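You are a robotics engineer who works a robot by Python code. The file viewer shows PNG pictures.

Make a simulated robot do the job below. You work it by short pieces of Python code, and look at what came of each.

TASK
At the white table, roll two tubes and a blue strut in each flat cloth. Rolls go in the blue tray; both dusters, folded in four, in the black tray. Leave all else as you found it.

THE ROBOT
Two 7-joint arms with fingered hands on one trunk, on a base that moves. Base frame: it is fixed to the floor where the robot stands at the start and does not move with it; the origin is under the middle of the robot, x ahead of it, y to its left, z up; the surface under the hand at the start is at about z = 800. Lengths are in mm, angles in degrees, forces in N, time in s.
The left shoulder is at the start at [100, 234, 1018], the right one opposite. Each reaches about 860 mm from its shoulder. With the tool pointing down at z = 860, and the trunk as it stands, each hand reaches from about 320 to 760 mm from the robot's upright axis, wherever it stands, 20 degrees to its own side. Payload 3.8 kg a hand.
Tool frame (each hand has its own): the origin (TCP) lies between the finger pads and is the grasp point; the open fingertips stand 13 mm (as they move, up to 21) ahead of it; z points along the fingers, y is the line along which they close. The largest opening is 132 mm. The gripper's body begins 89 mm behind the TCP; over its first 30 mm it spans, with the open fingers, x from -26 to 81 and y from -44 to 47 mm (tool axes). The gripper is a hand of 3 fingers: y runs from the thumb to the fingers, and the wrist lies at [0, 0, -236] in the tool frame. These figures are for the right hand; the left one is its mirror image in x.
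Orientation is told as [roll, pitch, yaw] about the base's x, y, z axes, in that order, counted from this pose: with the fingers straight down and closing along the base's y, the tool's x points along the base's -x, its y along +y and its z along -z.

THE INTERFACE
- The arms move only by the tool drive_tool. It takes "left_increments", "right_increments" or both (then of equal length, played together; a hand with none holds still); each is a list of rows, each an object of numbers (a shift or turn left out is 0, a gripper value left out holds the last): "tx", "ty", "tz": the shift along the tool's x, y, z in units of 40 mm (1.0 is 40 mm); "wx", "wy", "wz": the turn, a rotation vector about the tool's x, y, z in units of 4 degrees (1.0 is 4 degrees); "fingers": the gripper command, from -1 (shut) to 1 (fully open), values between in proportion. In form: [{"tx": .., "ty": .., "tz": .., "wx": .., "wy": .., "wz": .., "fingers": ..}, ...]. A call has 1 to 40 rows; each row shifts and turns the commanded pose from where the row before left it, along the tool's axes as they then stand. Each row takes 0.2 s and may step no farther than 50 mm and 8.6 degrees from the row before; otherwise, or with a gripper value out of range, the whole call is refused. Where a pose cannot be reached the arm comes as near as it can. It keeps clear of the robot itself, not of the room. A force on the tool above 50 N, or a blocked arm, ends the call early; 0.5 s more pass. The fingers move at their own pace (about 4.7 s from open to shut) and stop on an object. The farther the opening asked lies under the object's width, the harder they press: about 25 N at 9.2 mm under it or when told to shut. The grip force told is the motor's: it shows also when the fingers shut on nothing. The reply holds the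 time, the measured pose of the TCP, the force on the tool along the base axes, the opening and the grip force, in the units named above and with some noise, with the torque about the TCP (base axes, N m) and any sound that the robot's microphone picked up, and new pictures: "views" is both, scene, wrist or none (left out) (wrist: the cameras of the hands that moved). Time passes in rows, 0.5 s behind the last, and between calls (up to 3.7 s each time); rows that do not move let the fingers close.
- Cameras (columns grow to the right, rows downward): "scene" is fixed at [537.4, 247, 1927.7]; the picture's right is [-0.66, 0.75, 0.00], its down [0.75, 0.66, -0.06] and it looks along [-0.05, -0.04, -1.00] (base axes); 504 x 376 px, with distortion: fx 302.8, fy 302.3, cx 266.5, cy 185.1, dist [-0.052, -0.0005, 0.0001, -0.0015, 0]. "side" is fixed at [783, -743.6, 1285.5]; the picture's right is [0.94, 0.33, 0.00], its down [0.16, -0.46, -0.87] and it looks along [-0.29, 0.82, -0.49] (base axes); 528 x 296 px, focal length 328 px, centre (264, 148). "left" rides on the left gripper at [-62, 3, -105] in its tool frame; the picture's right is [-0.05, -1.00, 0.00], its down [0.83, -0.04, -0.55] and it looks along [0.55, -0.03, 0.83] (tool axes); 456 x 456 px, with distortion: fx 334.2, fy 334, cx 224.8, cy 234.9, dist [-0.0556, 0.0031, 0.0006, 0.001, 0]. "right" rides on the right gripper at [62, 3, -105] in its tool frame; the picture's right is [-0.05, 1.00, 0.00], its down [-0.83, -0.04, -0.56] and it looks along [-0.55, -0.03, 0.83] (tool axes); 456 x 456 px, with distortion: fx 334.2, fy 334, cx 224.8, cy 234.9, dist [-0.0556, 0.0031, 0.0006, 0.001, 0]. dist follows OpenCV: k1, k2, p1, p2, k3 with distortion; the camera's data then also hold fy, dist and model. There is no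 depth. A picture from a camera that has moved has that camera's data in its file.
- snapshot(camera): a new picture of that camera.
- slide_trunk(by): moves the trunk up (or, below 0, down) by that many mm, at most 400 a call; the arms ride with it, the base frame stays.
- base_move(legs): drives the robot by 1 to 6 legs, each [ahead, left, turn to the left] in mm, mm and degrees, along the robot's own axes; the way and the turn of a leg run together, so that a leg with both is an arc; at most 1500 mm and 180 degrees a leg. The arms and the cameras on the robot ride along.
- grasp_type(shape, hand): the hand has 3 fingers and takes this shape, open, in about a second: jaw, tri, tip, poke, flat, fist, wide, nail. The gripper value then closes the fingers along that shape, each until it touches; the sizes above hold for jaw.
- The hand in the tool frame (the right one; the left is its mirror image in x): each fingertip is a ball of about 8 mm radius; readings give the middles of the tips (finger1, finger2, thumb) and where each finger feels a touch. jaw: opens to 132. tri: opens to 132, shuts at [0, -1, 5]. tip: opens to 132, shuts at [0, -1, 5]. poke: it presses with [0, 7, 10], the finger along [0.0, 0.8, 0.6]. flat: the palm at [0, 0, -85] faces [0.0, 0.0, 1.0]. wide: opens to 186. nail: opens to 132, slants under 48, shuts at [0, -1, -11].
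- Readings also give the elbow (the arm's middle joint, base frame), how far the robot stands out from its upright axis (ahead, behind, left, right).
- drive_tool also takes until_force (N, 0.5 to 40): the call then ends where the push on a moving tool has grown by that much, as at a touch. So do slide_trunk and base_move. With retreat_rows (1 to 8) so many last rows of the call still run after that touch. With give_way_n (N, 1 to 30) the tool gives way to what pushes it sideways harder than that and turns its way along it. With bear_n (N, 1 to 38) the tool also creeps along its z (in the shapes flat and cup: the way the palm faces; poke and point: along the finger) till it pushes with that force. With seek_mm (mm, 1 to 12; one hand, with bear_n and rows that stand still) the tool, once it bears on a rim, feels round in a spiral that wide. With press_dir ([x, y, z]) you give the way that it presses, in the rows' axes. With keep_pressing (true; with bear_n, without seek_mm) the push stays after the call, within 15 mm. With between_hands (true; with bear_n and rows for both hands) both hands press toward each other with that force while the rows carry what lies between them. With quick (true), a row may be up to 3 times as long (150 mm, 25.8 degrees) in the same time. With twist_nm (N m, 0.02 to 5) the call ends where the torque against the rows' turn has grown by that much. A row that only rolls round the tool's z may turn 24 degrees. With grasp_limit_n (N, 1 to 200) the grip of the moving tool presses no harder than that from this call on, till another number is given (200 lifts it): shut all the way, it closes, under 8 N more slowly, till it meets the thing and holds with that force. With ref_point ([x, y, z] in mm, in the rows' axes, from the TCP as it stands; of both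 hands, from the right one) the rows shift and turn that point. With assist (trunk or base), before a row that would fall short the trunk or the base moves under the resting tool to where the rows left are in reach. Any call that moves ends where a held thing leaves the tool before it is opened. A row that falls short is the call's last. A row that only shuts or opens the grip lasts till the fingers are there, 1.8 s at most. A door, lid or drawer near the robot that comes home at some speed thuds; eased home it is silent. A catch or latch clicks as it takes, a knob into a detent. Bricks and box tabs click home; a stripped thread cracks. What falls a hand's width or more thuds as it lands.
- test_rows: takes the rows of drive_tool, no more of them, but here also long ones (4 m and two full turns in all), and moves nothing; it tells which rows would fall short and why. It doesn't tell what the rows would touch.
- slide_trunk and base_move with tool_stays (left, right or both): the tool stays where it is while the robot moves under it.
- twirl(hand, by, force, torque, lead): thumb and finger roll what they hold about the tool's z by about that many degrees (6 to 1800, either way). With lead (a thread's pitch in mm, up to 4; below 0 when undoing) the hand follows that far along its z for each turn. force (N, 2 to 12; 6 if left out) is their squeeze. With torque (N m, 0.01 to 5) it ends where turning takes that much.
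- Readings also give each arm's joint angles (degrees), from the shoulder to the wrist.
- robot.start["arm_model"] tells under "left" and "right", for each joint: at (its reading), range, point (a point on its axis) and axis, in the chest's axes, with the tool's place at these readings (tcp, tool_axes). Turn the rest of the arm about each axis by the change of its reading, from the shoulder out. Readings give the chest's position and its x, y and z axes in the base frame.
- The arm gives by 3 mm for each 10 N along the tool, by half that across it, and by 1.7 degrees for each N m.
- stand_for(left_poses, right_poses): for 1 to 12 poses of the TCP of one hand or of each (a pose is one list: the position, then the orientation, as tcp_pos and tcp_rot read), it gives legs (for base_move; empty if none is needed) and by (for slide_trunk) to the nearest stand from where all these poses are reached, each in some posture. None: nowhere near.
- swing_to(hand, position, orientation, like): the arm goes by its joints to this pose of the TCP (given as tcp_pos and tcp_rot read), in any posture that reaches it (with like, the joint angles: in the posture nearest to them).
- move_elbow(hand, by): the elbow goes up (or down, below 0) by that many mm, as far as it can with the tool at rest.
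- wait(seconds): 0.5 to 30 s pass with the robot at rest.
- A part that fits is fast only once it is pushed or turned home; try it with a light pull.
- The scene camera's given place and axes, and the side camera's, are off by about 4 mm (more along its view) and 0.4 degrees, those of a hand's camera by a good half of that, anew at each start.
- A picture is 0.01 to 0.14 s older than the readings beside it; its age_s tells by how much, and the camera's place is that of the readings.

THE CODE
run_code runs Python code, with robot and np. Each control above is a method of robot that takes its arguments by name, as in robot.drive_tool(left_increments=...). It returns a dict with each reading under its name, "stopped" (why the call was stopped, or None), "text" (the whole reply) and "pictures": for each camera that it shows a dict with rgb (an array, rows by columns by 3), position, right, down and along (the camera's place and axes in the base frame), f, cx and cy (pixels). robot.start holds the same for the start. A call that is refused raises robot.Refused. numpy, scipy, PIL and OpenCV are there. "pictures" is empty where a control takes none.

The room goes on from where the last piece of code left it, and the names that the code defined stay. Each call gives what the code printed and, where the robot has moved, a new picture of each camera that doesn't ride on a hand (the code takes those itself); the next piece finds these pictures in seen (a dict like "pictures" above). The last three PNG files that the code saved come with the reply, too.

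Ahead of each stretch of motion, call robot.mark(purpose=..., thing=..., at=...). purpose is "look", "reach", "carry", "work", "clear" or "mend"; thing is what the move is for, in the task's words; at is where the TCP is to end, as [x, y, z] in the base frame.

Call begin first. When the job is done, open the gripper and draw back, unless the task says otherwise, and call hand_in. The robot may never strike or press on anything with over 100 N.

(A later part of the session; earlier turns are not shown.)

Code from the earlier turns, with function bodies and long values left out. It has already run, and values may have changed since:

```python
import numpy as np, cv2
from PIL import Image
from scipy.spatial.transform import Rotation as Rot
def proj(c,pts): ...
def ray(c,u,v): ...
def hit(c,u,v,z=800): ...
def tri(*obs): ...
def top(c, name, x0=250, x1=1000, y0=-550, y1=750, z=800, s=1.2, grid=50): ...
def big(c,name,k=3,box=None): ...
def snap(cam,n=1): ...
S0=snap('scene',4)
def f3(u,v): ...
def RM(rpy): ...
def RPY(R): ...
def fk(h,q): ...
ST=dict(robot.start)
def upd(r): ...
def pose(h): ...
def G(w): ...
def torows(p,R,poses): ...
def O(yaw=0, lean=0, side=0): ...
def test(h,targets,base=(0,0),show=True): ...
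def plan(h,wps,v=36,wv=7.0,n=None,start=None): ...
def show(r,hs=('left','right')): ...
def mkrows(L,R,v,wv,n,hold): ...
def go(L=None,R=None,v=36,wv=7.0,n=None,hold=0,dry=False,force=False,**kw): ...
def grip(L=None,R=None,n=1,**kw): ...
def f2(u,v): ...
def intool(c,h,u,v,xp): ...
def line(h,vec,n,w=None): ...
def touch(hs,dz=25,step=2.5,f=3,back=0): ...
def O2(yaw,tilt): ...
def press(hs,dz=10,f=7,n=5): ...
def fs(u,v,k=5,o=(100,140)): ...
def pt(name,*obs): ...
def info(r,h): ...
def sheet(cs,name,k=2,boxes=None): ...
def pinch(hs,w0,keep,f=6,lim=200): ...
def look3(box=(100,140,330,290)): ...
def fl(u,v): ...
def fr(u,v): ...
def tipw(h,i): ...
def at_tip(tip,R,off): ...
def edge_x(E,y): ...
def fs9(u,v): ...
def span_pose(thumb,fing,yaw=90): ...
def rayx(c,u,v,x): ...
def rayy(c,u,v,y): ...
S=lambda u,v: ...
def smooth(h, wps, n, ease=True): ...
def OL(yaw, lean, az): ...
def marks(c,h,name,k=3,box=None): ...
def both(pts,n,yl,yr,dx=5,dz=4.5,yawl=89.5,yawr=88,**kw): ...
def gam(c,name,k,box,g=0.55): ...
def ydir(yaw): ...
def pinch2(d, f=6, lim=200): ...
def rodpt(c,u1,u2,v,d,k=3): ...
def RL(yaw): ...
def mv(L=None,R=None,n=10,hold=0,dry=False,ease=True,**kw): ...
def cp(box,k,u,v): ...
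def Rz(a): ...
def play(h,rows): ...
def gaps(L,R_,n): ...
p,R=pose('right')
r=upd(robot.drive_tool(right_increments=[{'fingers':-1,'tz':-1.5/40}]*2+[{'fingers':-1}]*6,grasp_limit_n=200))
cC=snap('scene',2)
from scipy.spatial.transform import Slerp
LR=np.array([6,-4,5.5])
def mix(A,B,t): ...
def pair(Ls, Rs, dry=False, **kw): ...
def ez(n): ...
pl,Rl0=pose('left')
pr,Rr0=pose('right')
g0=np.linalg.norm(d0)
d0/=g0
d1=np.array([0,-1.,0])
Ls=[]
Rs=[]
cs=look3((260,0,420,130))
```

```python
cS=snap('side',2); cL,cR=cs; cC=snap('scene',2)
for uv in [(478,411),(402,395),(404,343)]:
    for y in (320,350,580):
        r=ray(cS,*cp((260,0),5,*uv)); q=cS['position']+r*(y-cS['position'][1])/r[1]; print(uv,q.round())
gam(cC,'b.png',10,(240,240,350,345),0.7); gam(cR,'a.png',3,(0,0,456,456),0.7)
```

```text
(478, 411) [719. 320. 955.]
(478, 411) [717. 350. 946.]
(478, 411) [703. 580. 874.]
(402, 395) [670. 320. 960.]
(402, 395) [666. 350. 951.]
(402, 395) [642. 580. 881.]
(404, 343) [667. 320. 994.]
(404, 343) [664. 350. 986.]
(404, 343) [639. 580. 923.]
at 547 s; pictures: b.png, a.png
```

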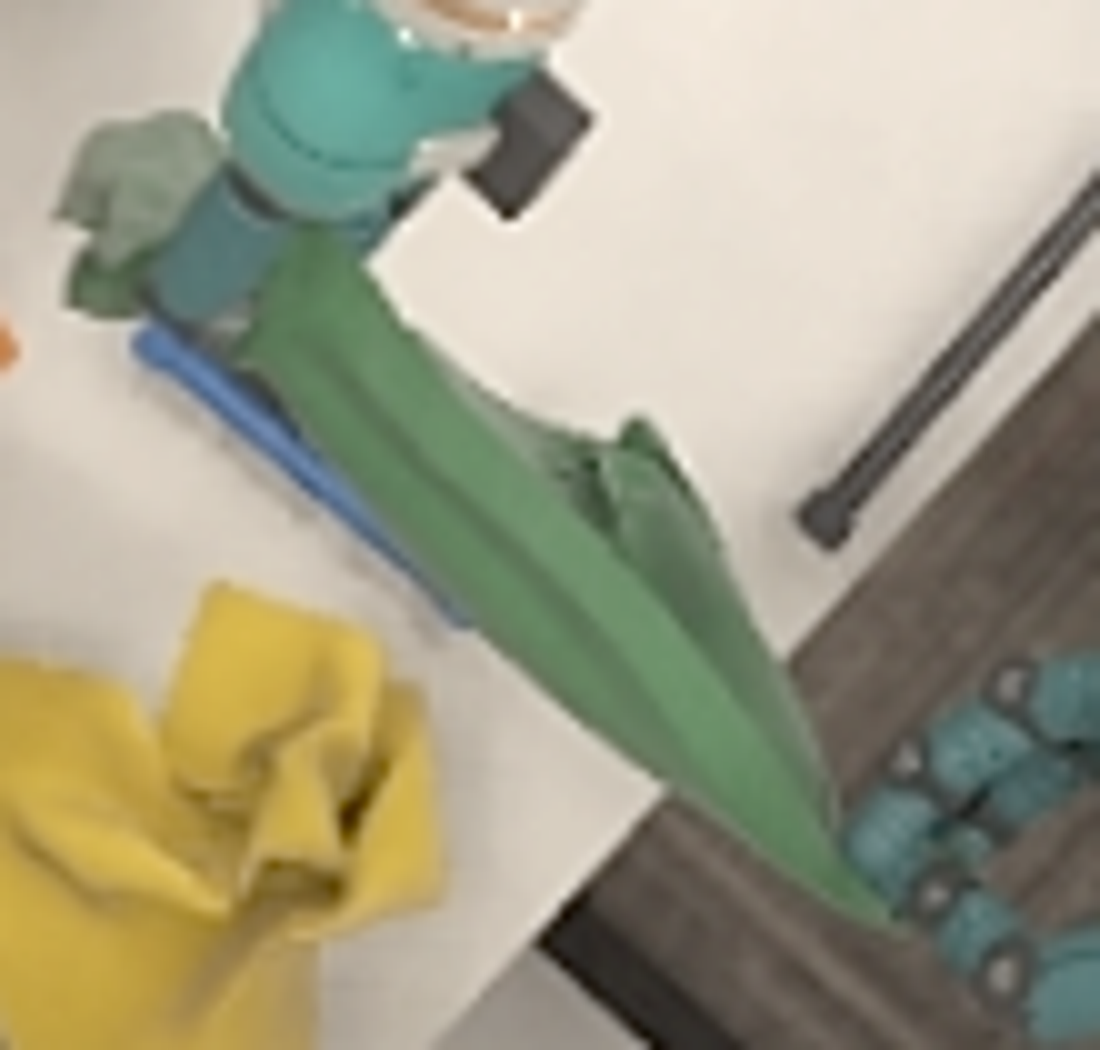

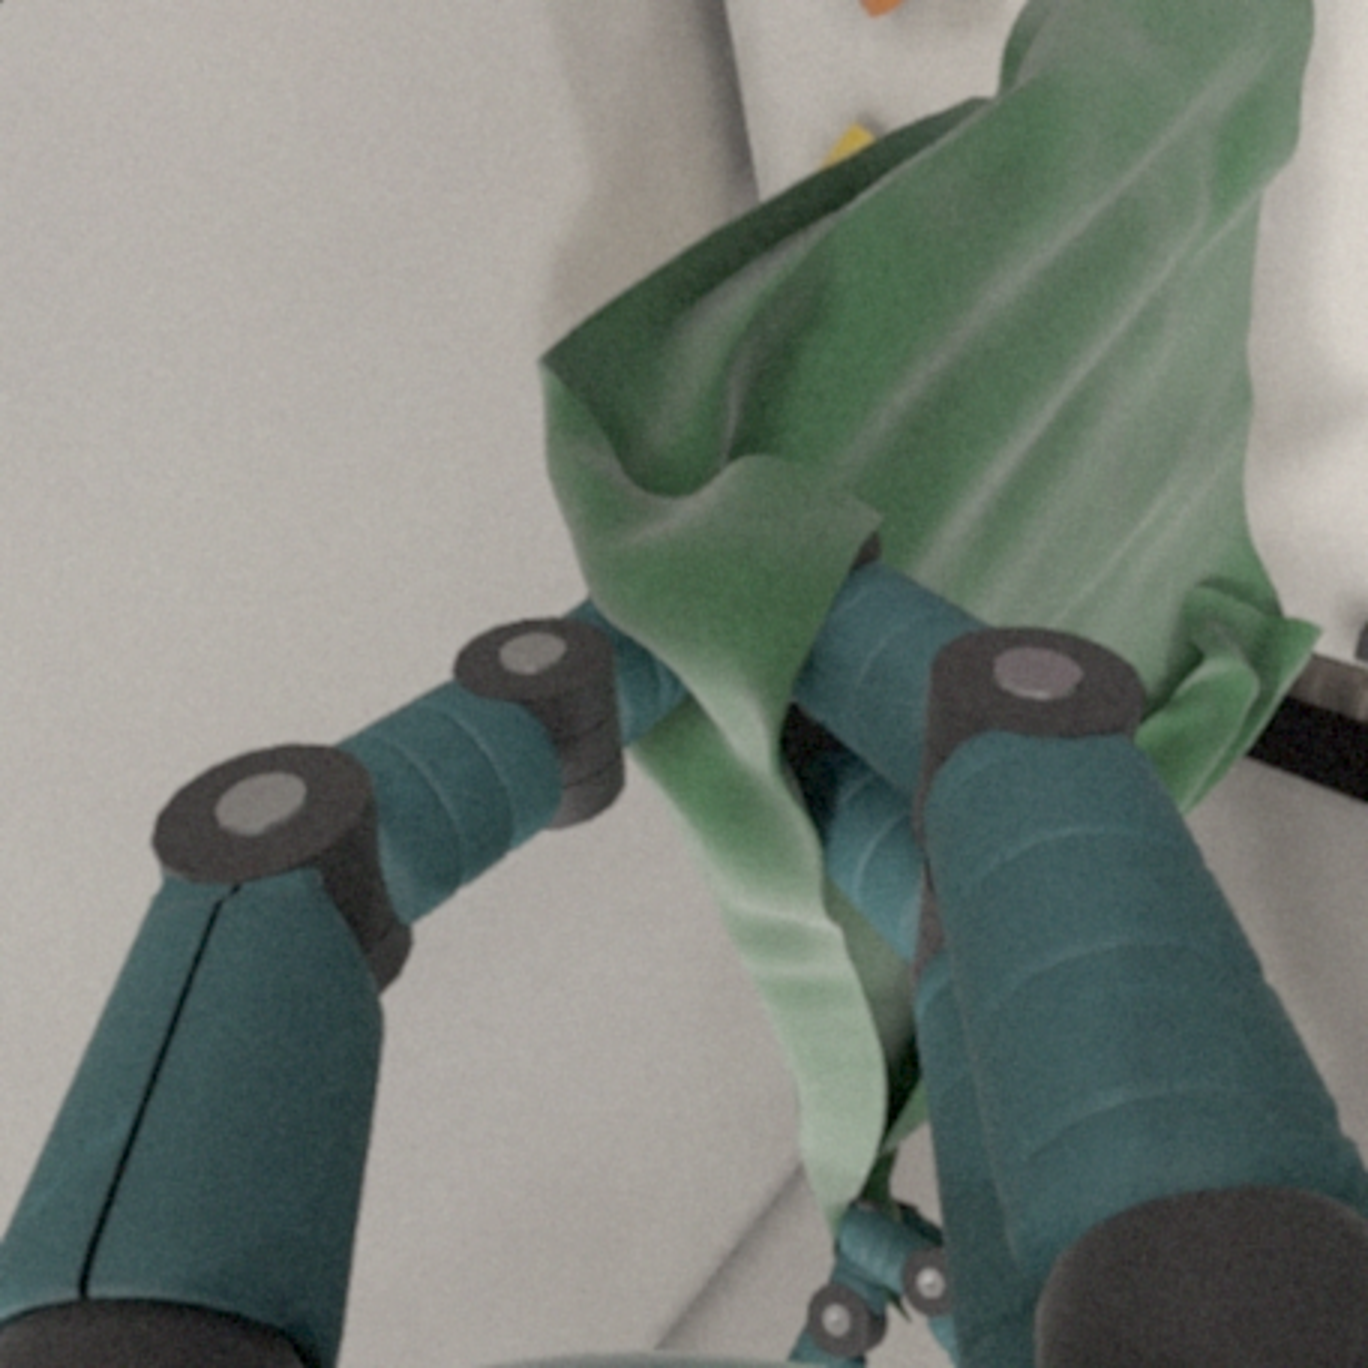

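```python
print(type(S0), list(S0.keys()) if isinstance(S0,dict) else '')
c0=S0['scene'] if 'scene' in S0 else S0
top(c0,'b.png',300,1000,-450,700,800,1.2)
gam(snap('side',3),'c.png',14,(325,0,375,95),0.55); gam(snap('left'),'a.png',5,(0,40,240,260),0.6)
```

```text
<class 'dict'> ['position', 'right', 'down', 'along', 'f', 'cx', 'cy', 'fy', 'dist', 'model', 'age_s', 'rgb']
at 551 s; pictures: b.png, c.png, a.png
```

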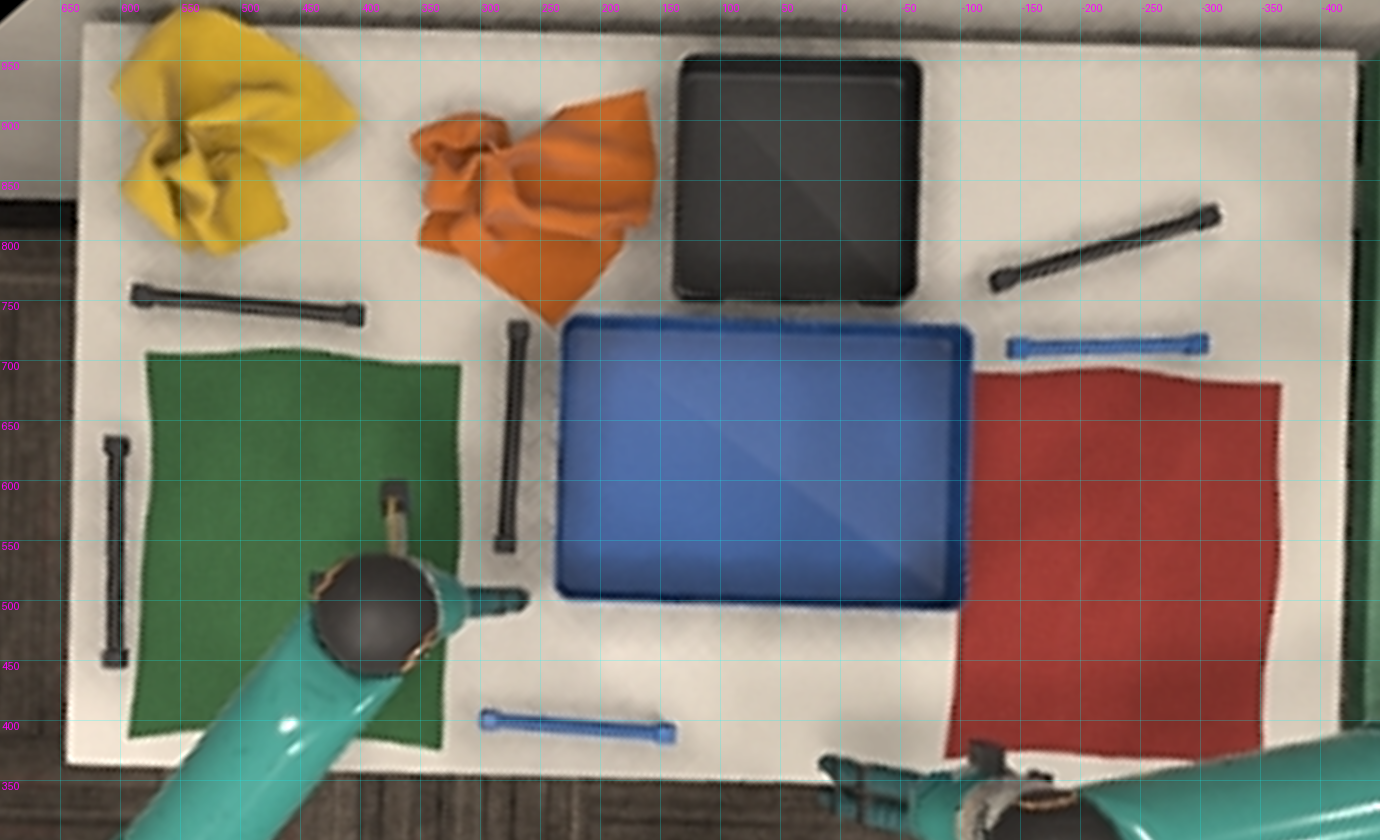

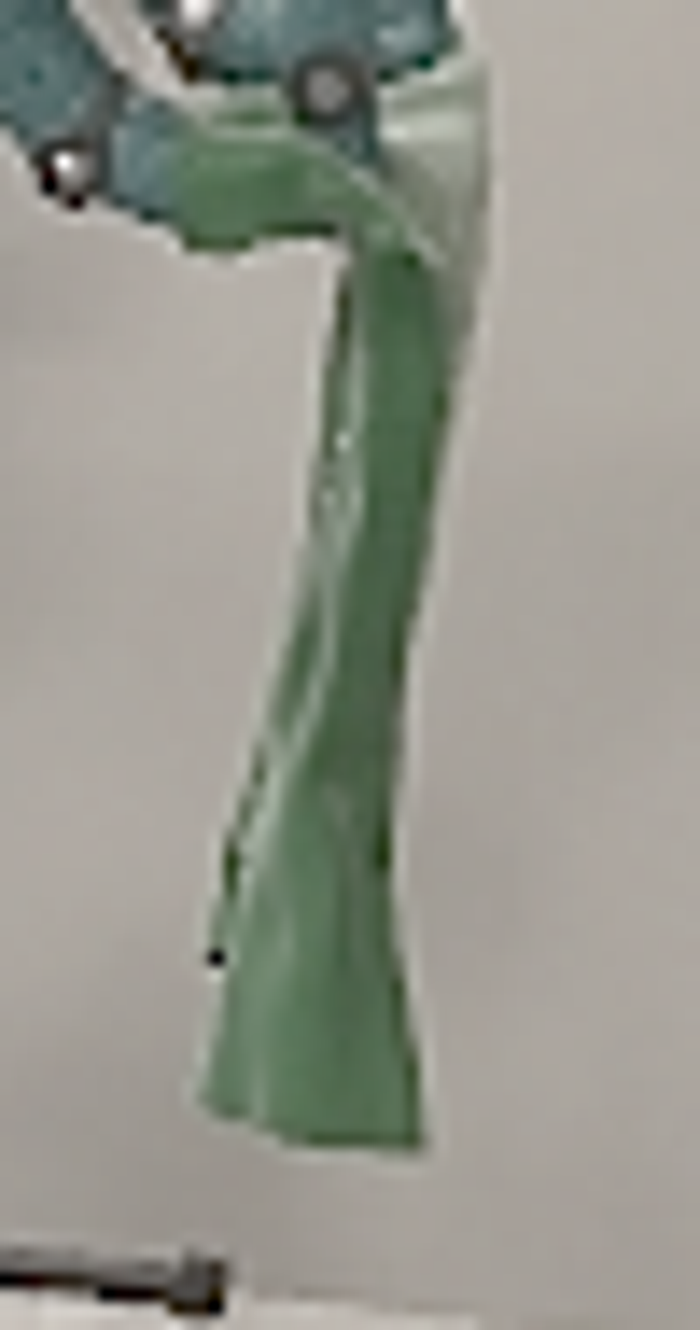

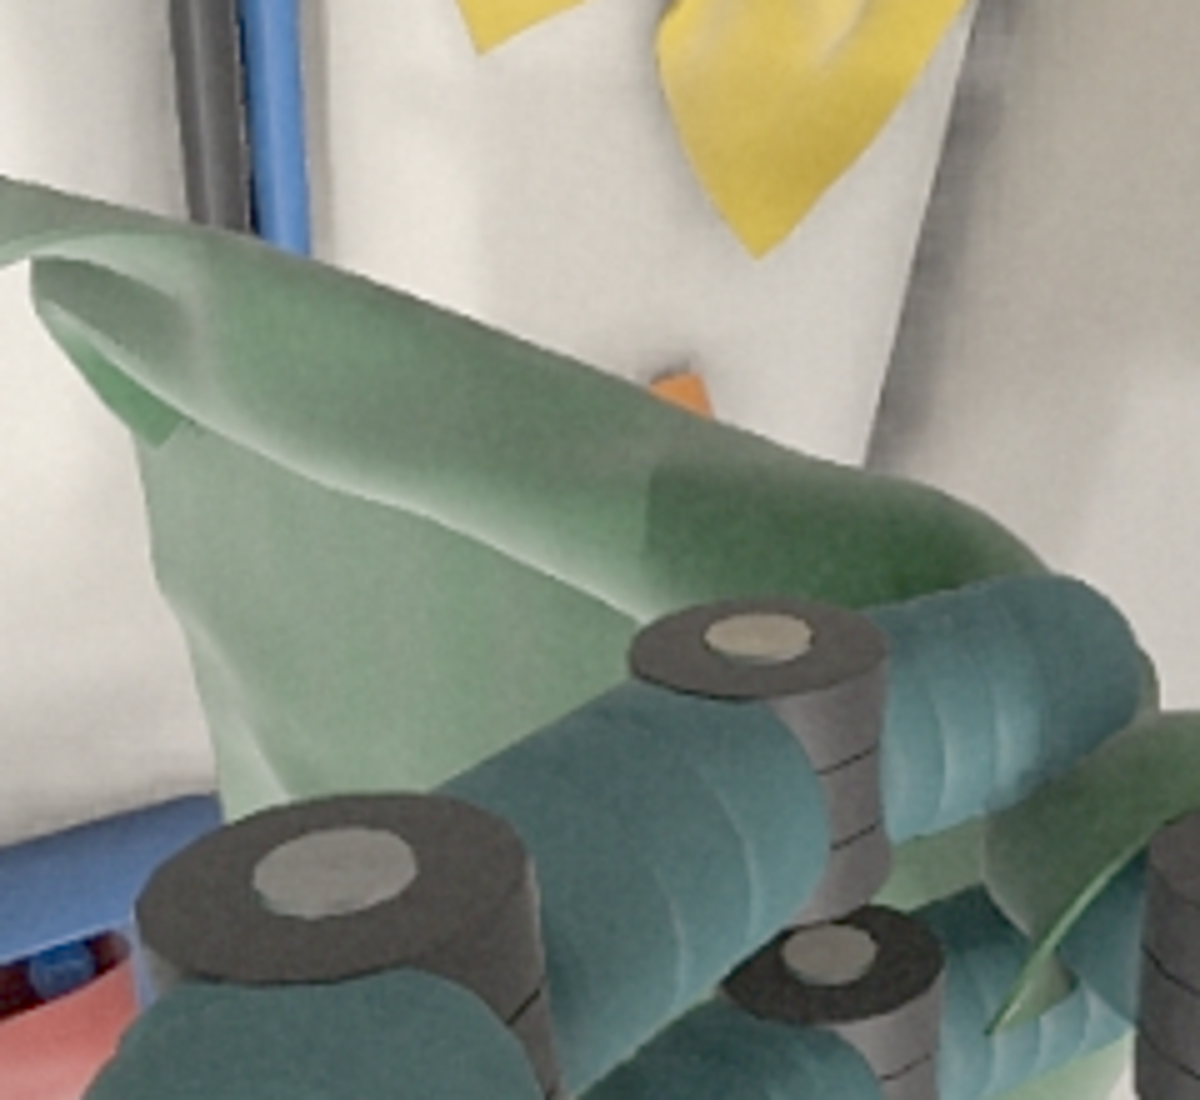

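```python
robot.mark(purpose="mend",thing="green cloth, laid flat again",at=[392,580,816])
pts=[(660,1060,35,18),(630,1010,28,15),(560,945,18,10),(480,880,8,5),(425,842,2,2),(394,819,0,0)]
Lp=[((x,580,z),O(90,l,-s)) for x,z,l,s in pts]; Rp=[((x+6+8*(i>3),358,z+5.5),O(90,l,s*0.7)) for i,(x,z,l,s) in enumerate(pts)]
mv(L=Lp,R=Rp,n=22,dry=True)
mv(L=Lp,R=Rp,n=22)
cs=look3((250,70,400,150))
top(snap('scene',2),'b.png',330,820,230,680,800,2.4)
```

```text
22 [(26.3, 3.2), (25.9, 3.0)] every row is in reach
left p [395.0, 581.4, 818.1] rot [-0.3, 0.1, 89.9] F [-0.2, 0.1, 0.6] w 0.0 gf 25.1 q [125, 66, -79, 140, -80, 83, 100]
right p [407.0, 356.1, 824.8] rot [0.0, 0.0, 90.1] F [0.1, -0.1, -0.4] w 0.0 gf 25.1 q [128, 68, -82, 138, 102, -81, -82]
  > left joints allow a turn about the tool's z of: [270.0, -70.0]
  > right joints allow a turn about the tool's z of: [260.0, -90.0]
at 557 s; pictures: scene, side, a.png, c.png, b.png
```

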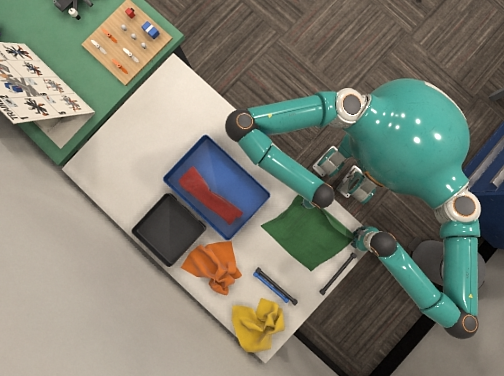

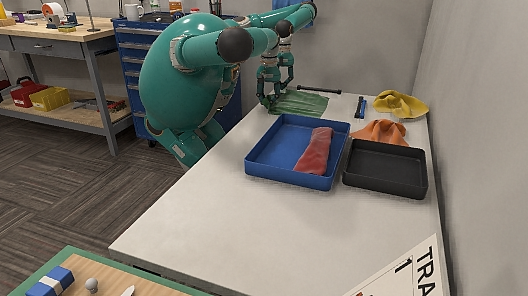

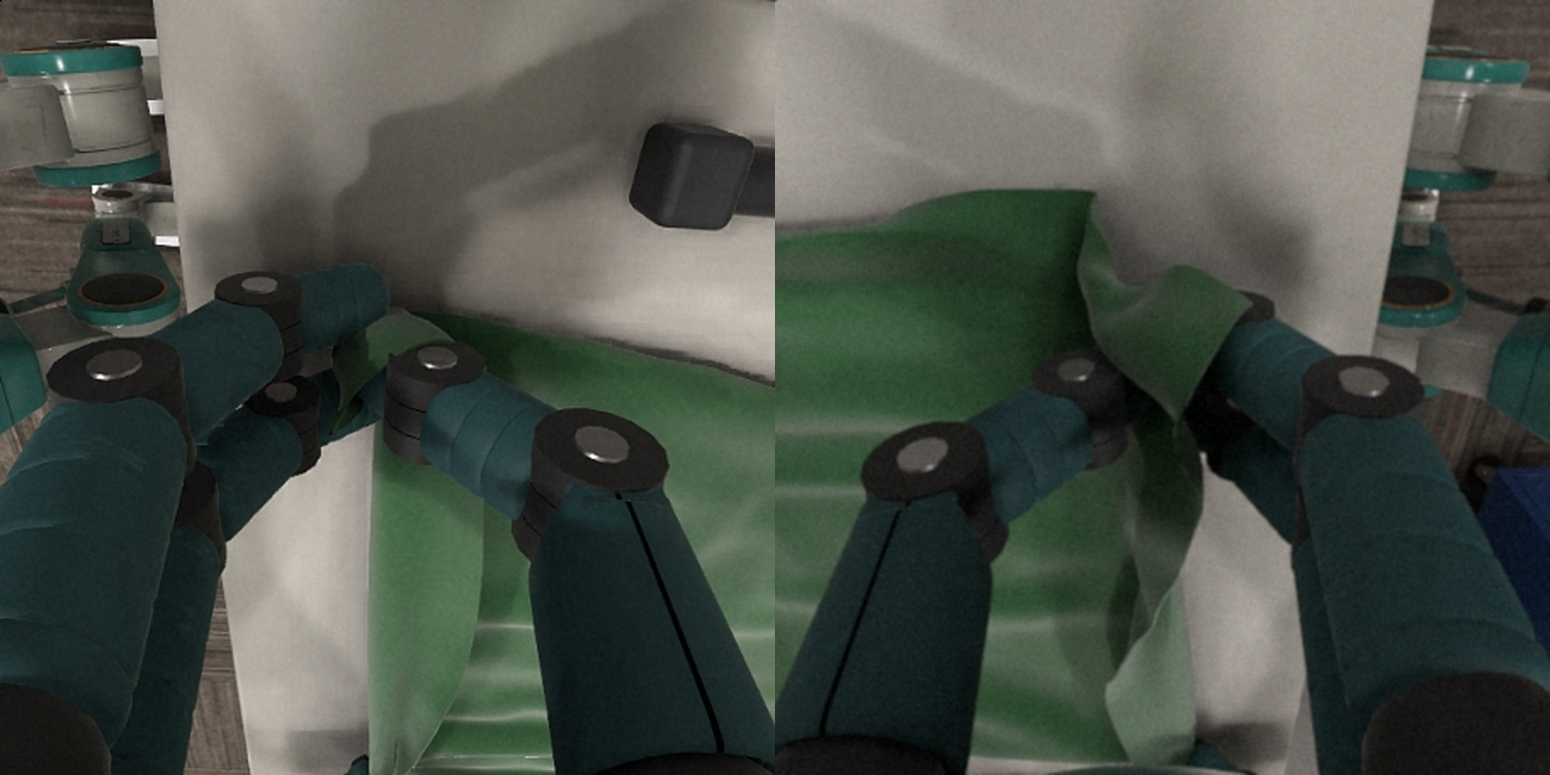

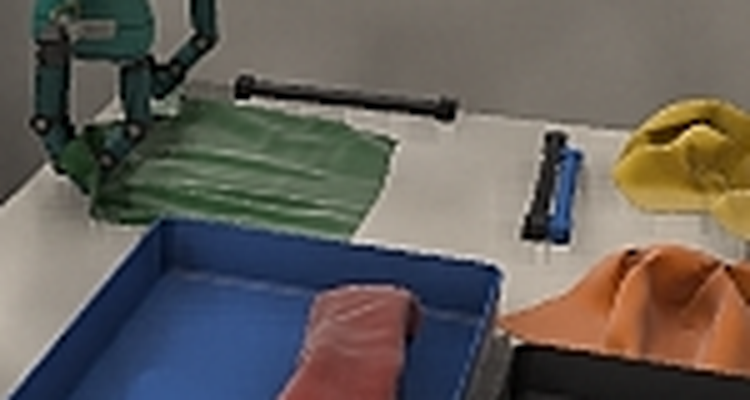

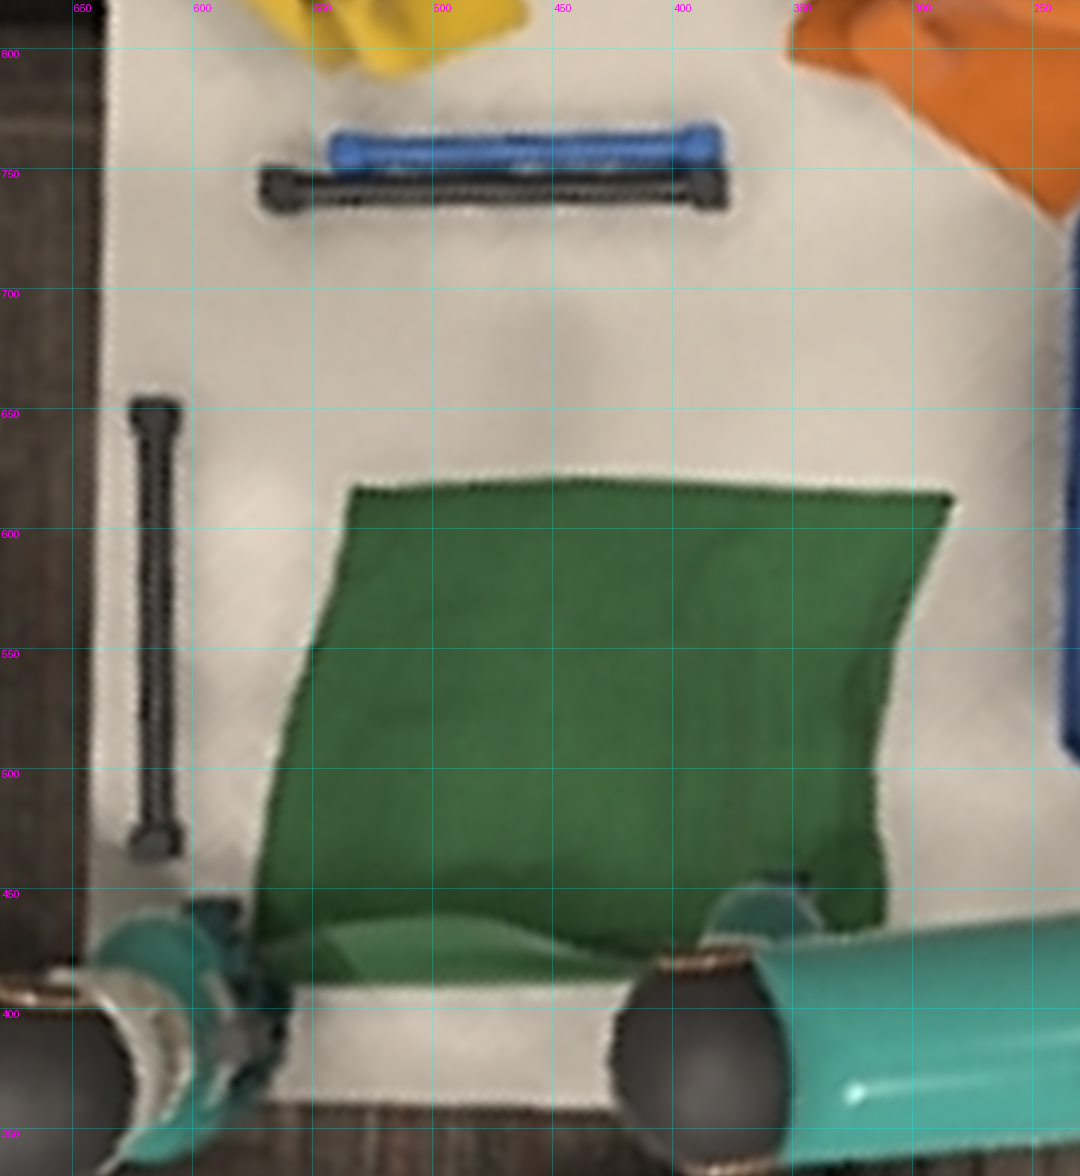

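```python
gam(snap('side',4),'c.png',18,(262,82,338,122),0.55)
c=snap('scene',4); im=top(c,None,380,660,260,600,800,4,0).astype(float); g=im[...,1]; m=np.median(g[300:800,300:1000])
Image.fromarray(np.clip((g-m)*6+128,0,255).astype(np.uint8)).save('b.png')
```

```text
at 557 s; pictures: c.png, b.png
```

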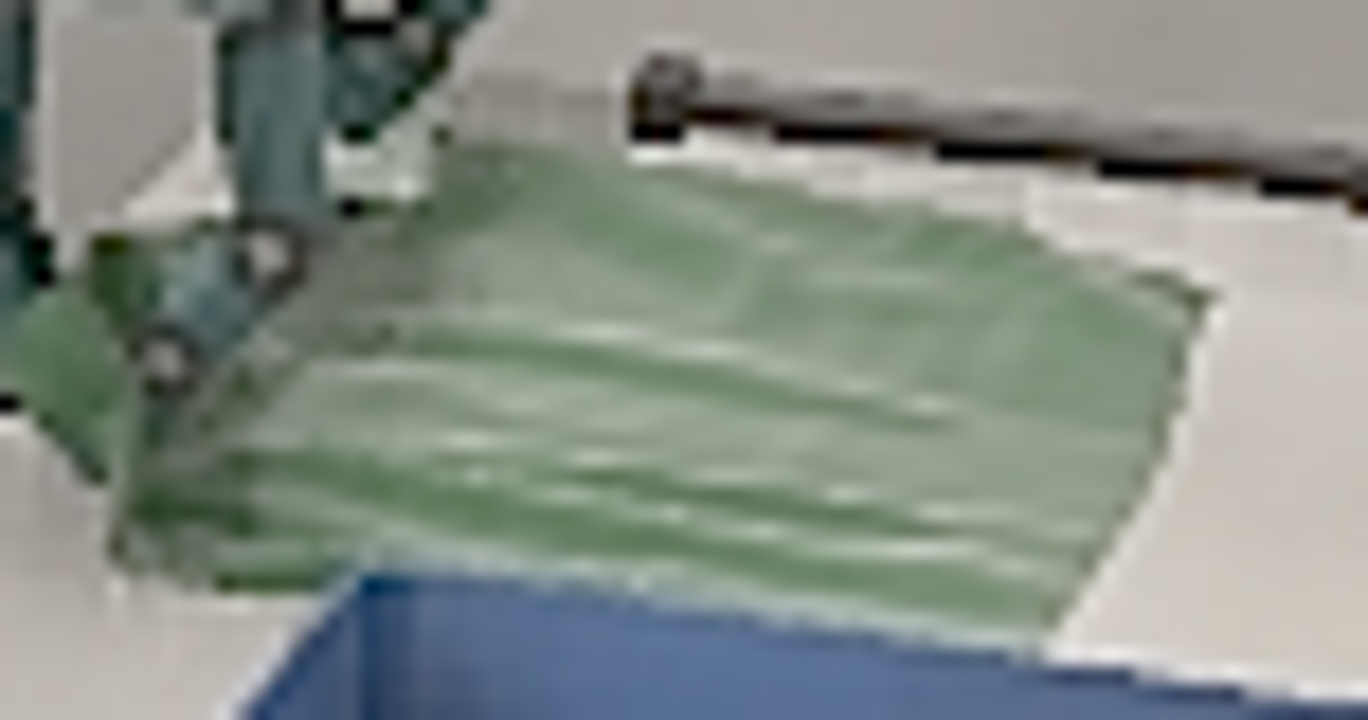

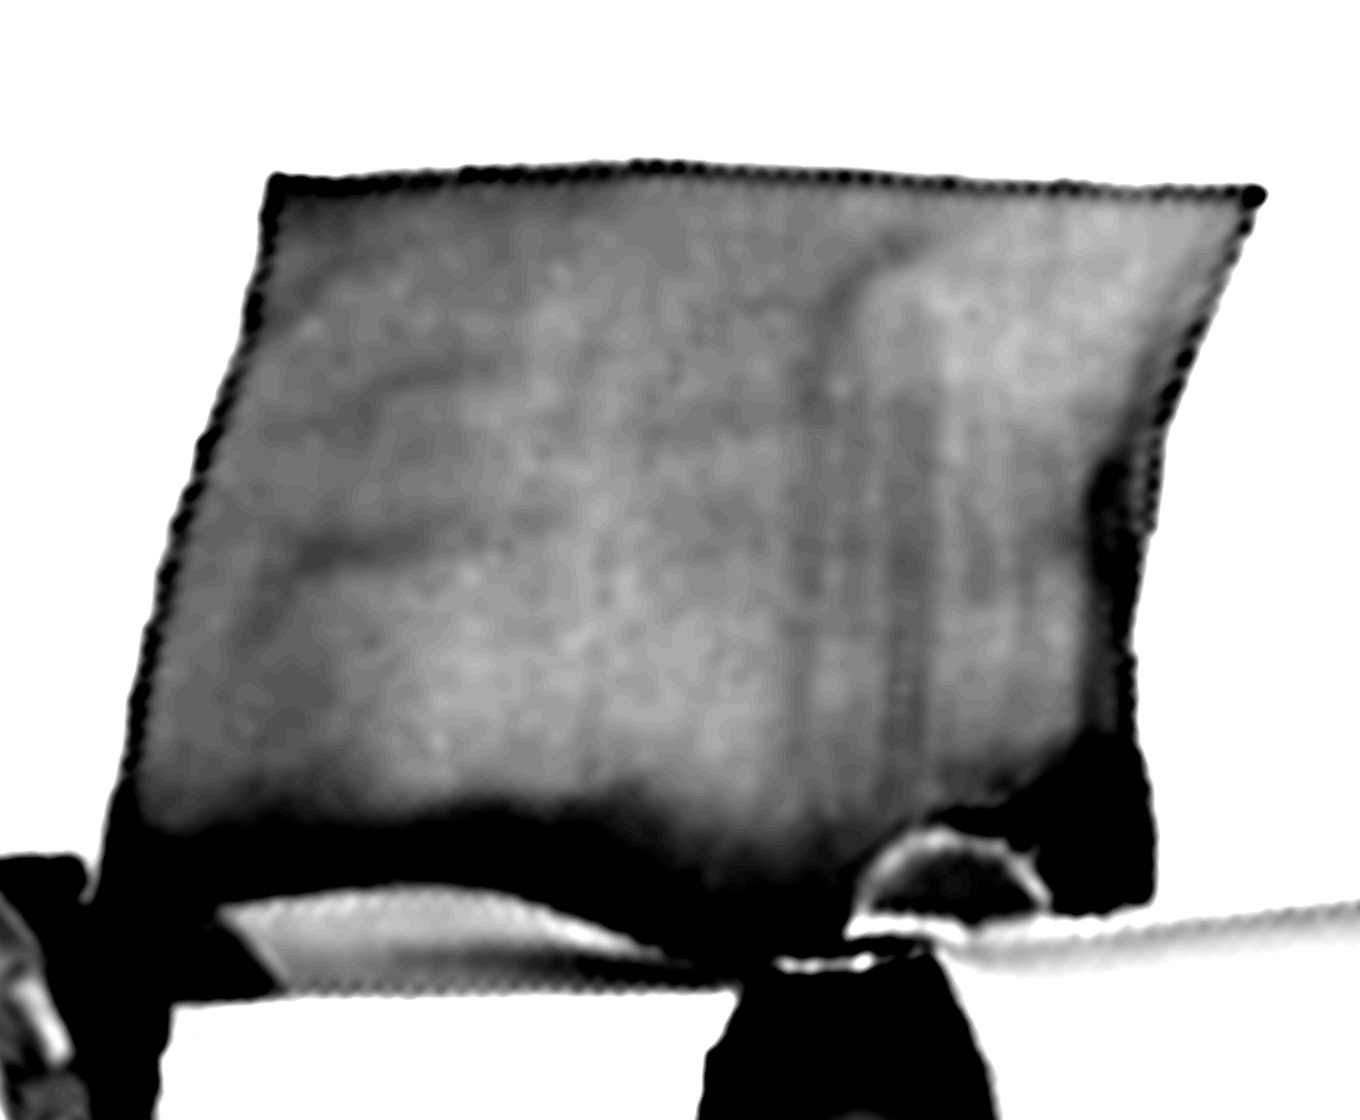

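```python
robot.mark(purpose="clear",thing="green cloth",at=[560,540,900])
p,R=pose('left')
rows=torows(p,R,[(p+[0,0,-2],R,24),(p+[-1,1,-3],R,24),(p+[-2,3,-3],R,24),(p+[-3,6,-2],R,24),(p+[-4,10,2],R,24)])
r=upd(robot.drive_tool(left_increments=rows)); show(r,['left'])
mv(L=[((392,596,850),O(90),36),((450,585,895),O(90),36),((570,550,905),O(90),36)],n=10)
cs=look3((250,70,400,150)); cL=cs[0]
gam(cL,'b.png',3,(0,0,456,456),0.7)
```

```text
left p [391.1, 591.0, 820.4] rot [-0.3, 0.1, 89.9] F [0.0, -0.2, 0.4] w 25.8 gf 0.1 q [125, 69, -78, 141, -80, 83, 100]
  > left joints allow a turn about the tool's z of: [270.0, -70.0]
left p [570.3, 549.8, 904.5] rot [0.1, -0.2, 89.9] F [-0.3, 0.0, 0.0] w 37.0 gf 0.0 q [131, 55, -77, 96, -74, 95, 70]
  > left joints allow a turn about the tool's z of: [240.0, -100.0]
at 561 s; pictures: scene, side, a.png, c.png, b.png
```

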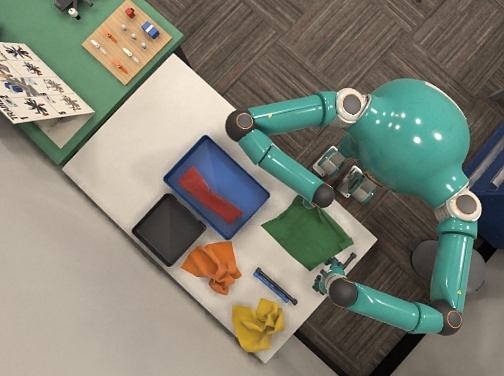

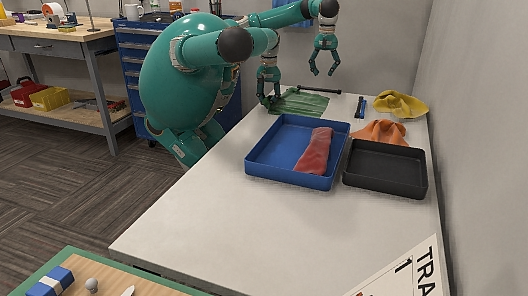

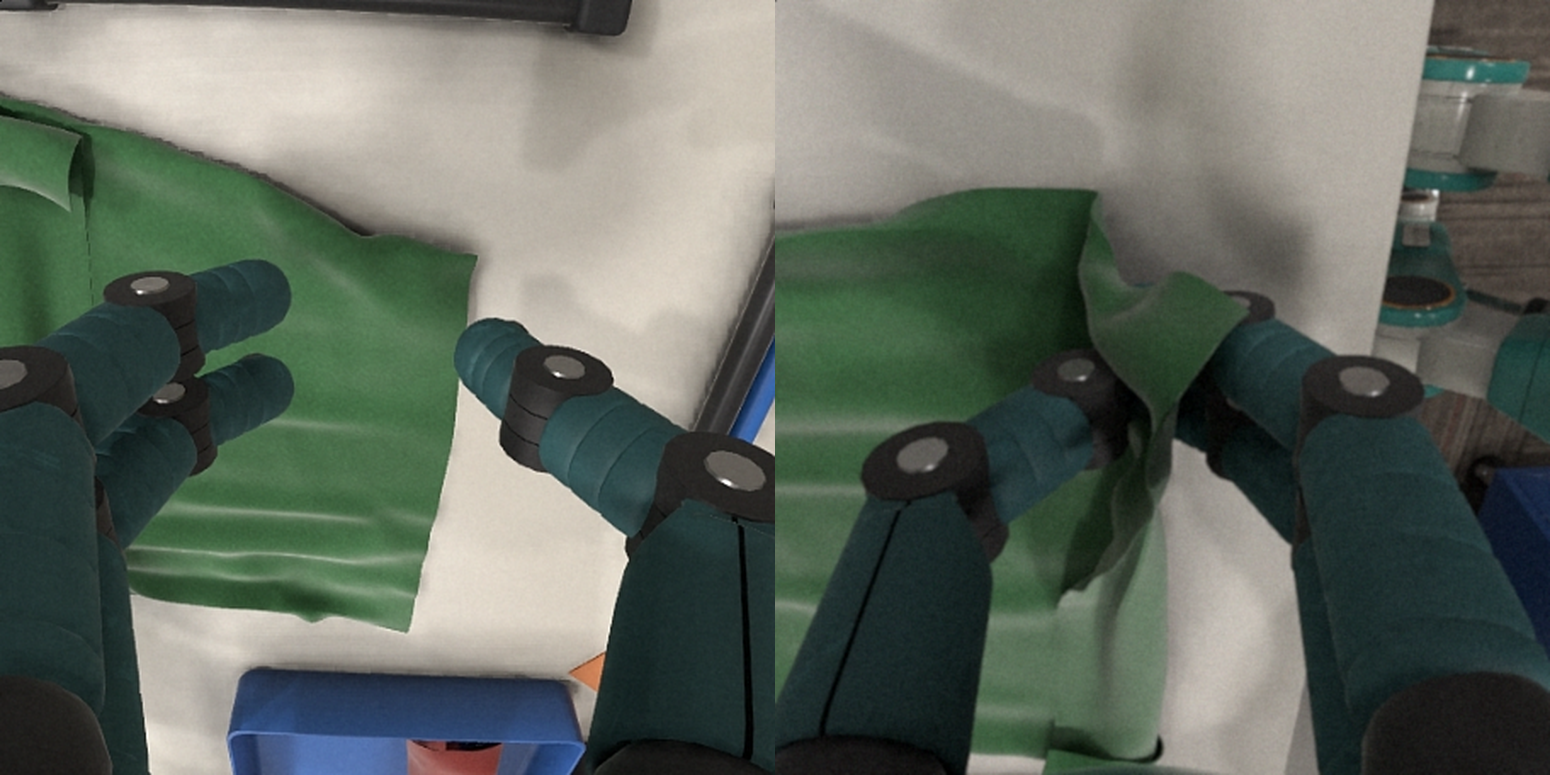

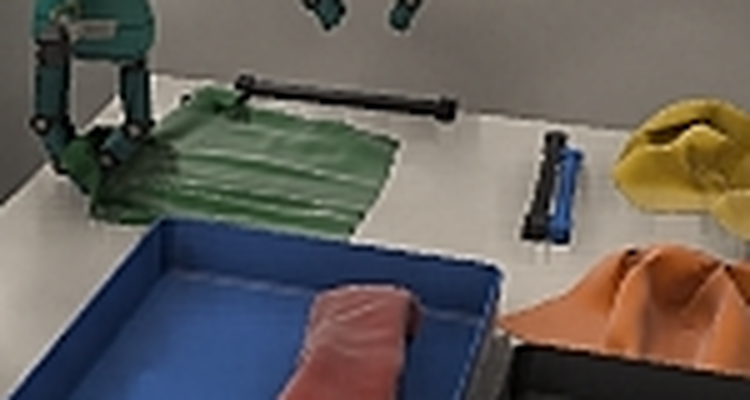

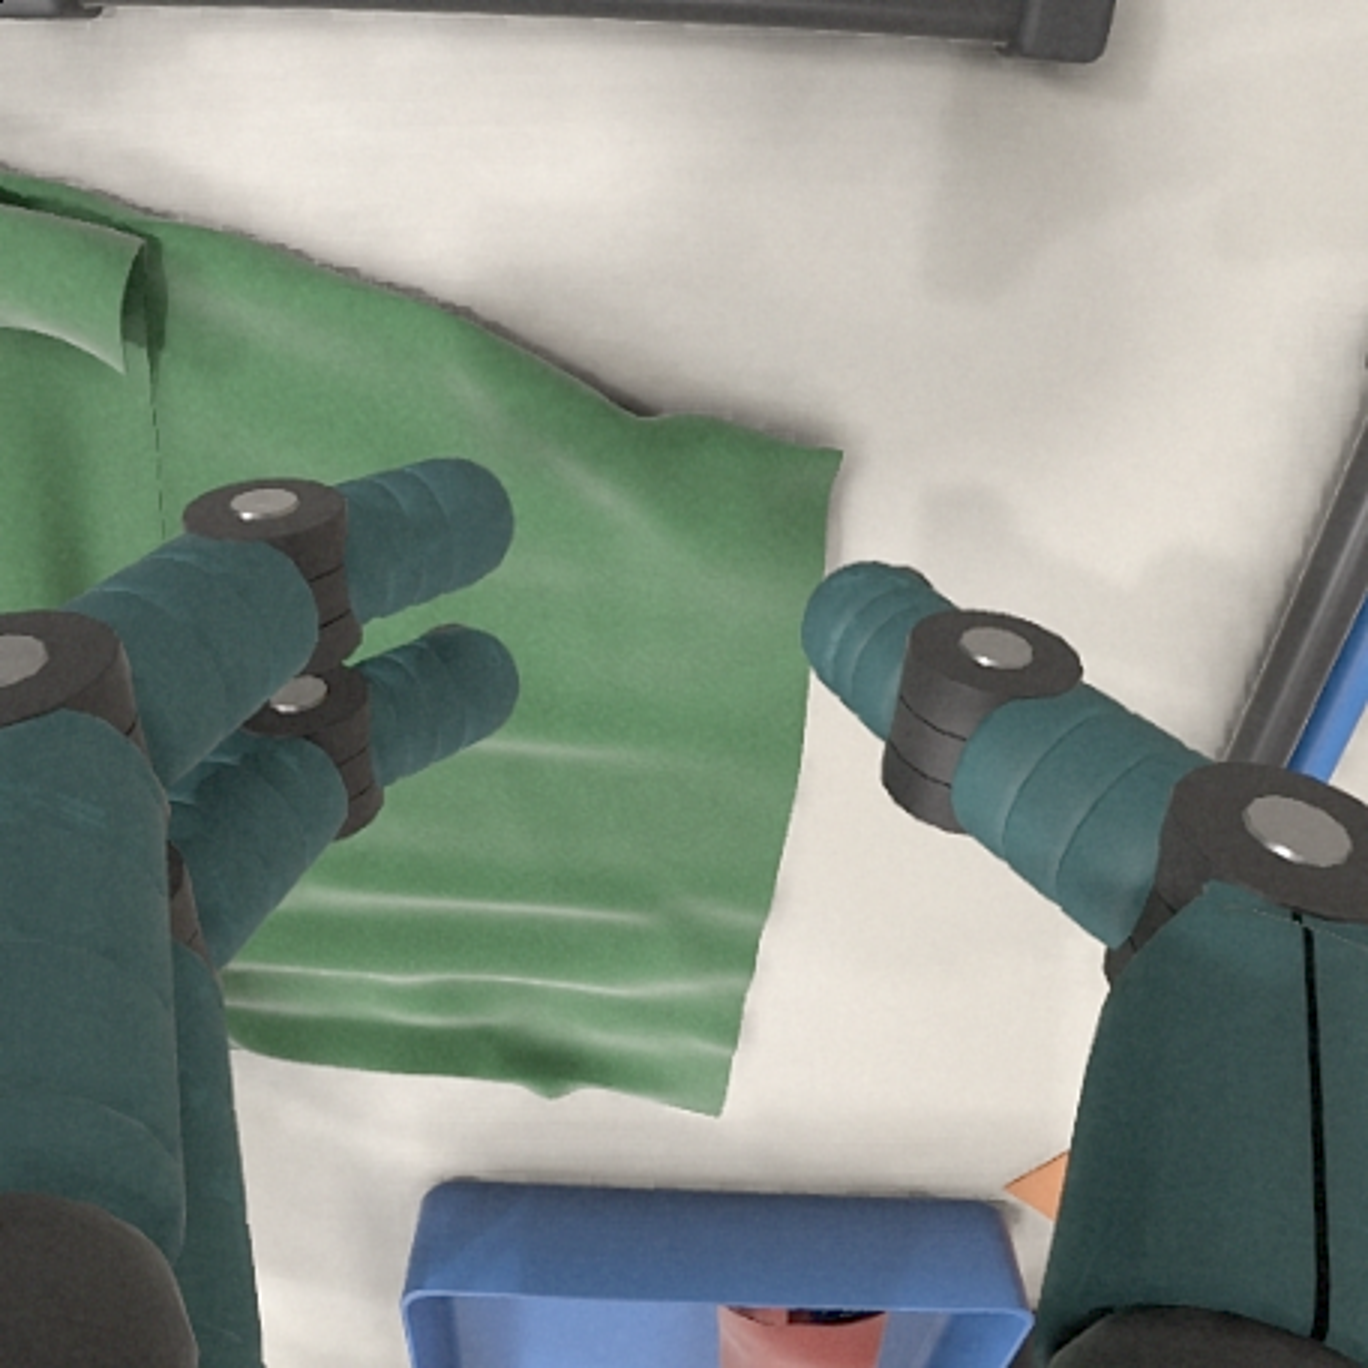

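```python
top(cL,'a.png',380,700,260,640,800,3.2)
top(snap('scene',4),'b.png',360,700,250,640,800,3.2)
```

```text
at 561 s; pictures: a.png, b.png
```

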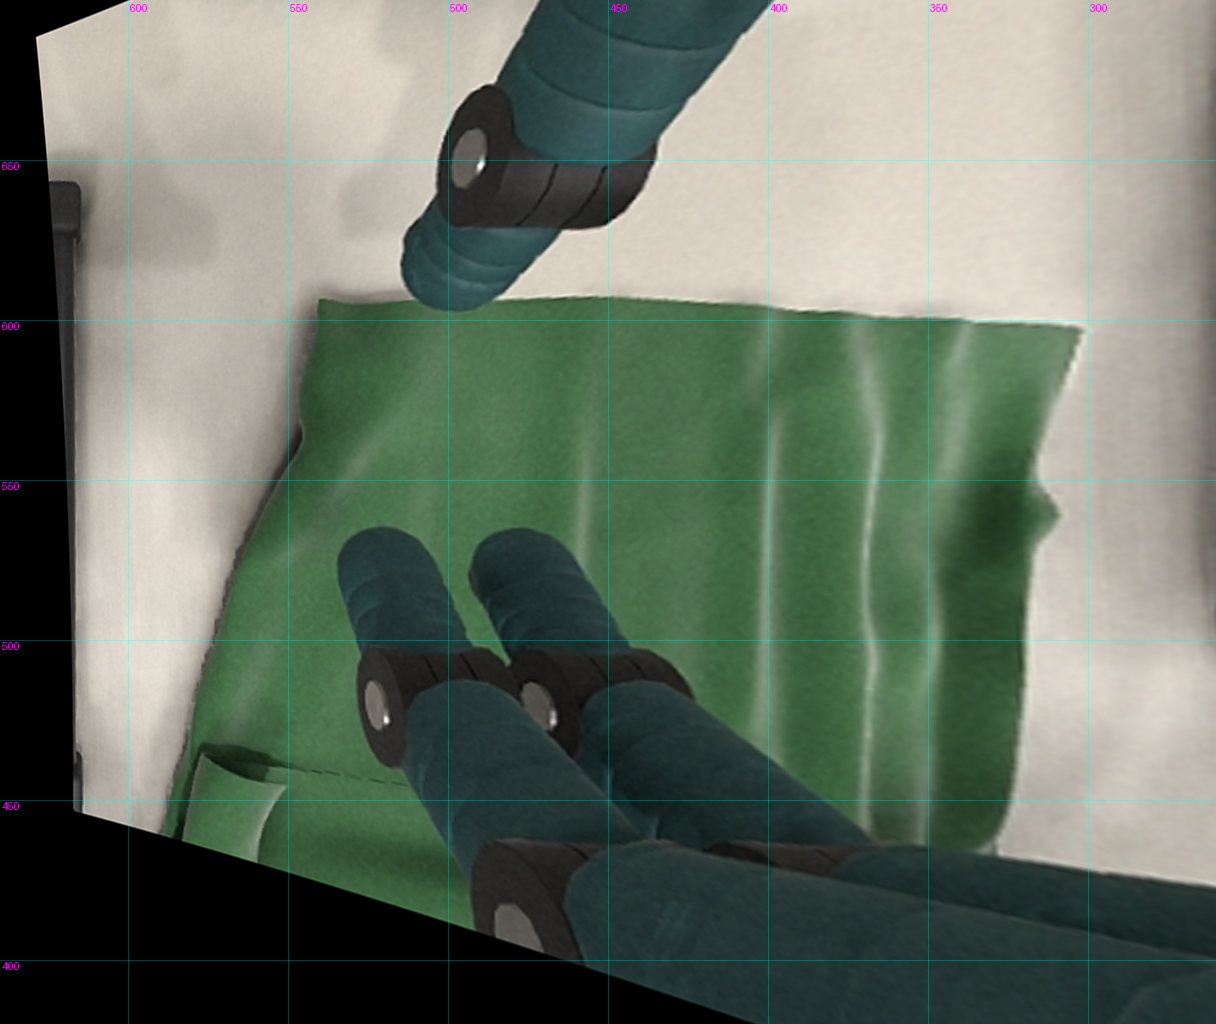

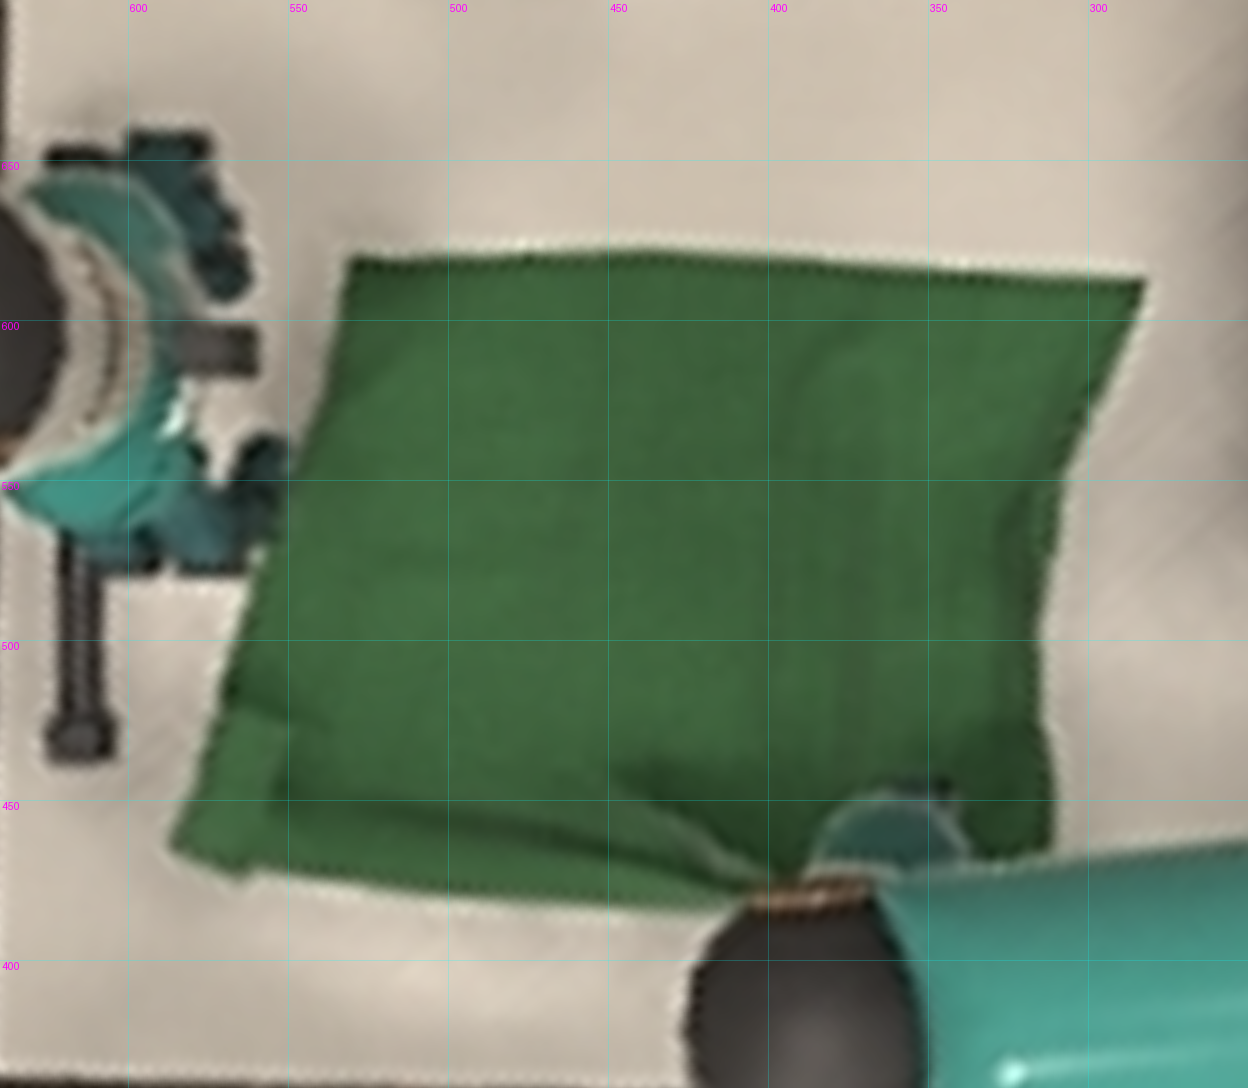

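```python
robot.mark(purpose="mend",thing="far-right corner of the green cloth",at=[578,333,812])
mv(L=[((580,440,890),O(45),27),((579,345,850),O(5),27),((578,333,826),O(0),27)],n=14)
cs=look3((250,70,400,150)); cL=cs[0]
marks(cL,'left','b.png',2)
```

```text
left p [578.1, 332.1, 826.2] rot [-0.1, -0.1, 0.2] F [-0.1, -0.1, 0.3] w 26.5 gf 0.0 q [130, 16, -77, 62, -84, 91, -17]
  > left joints allow a turn about the tool's z of: [150.0, -190.0]
at 565 s; pictures: scene, side, a.png, c.png, b.png
```

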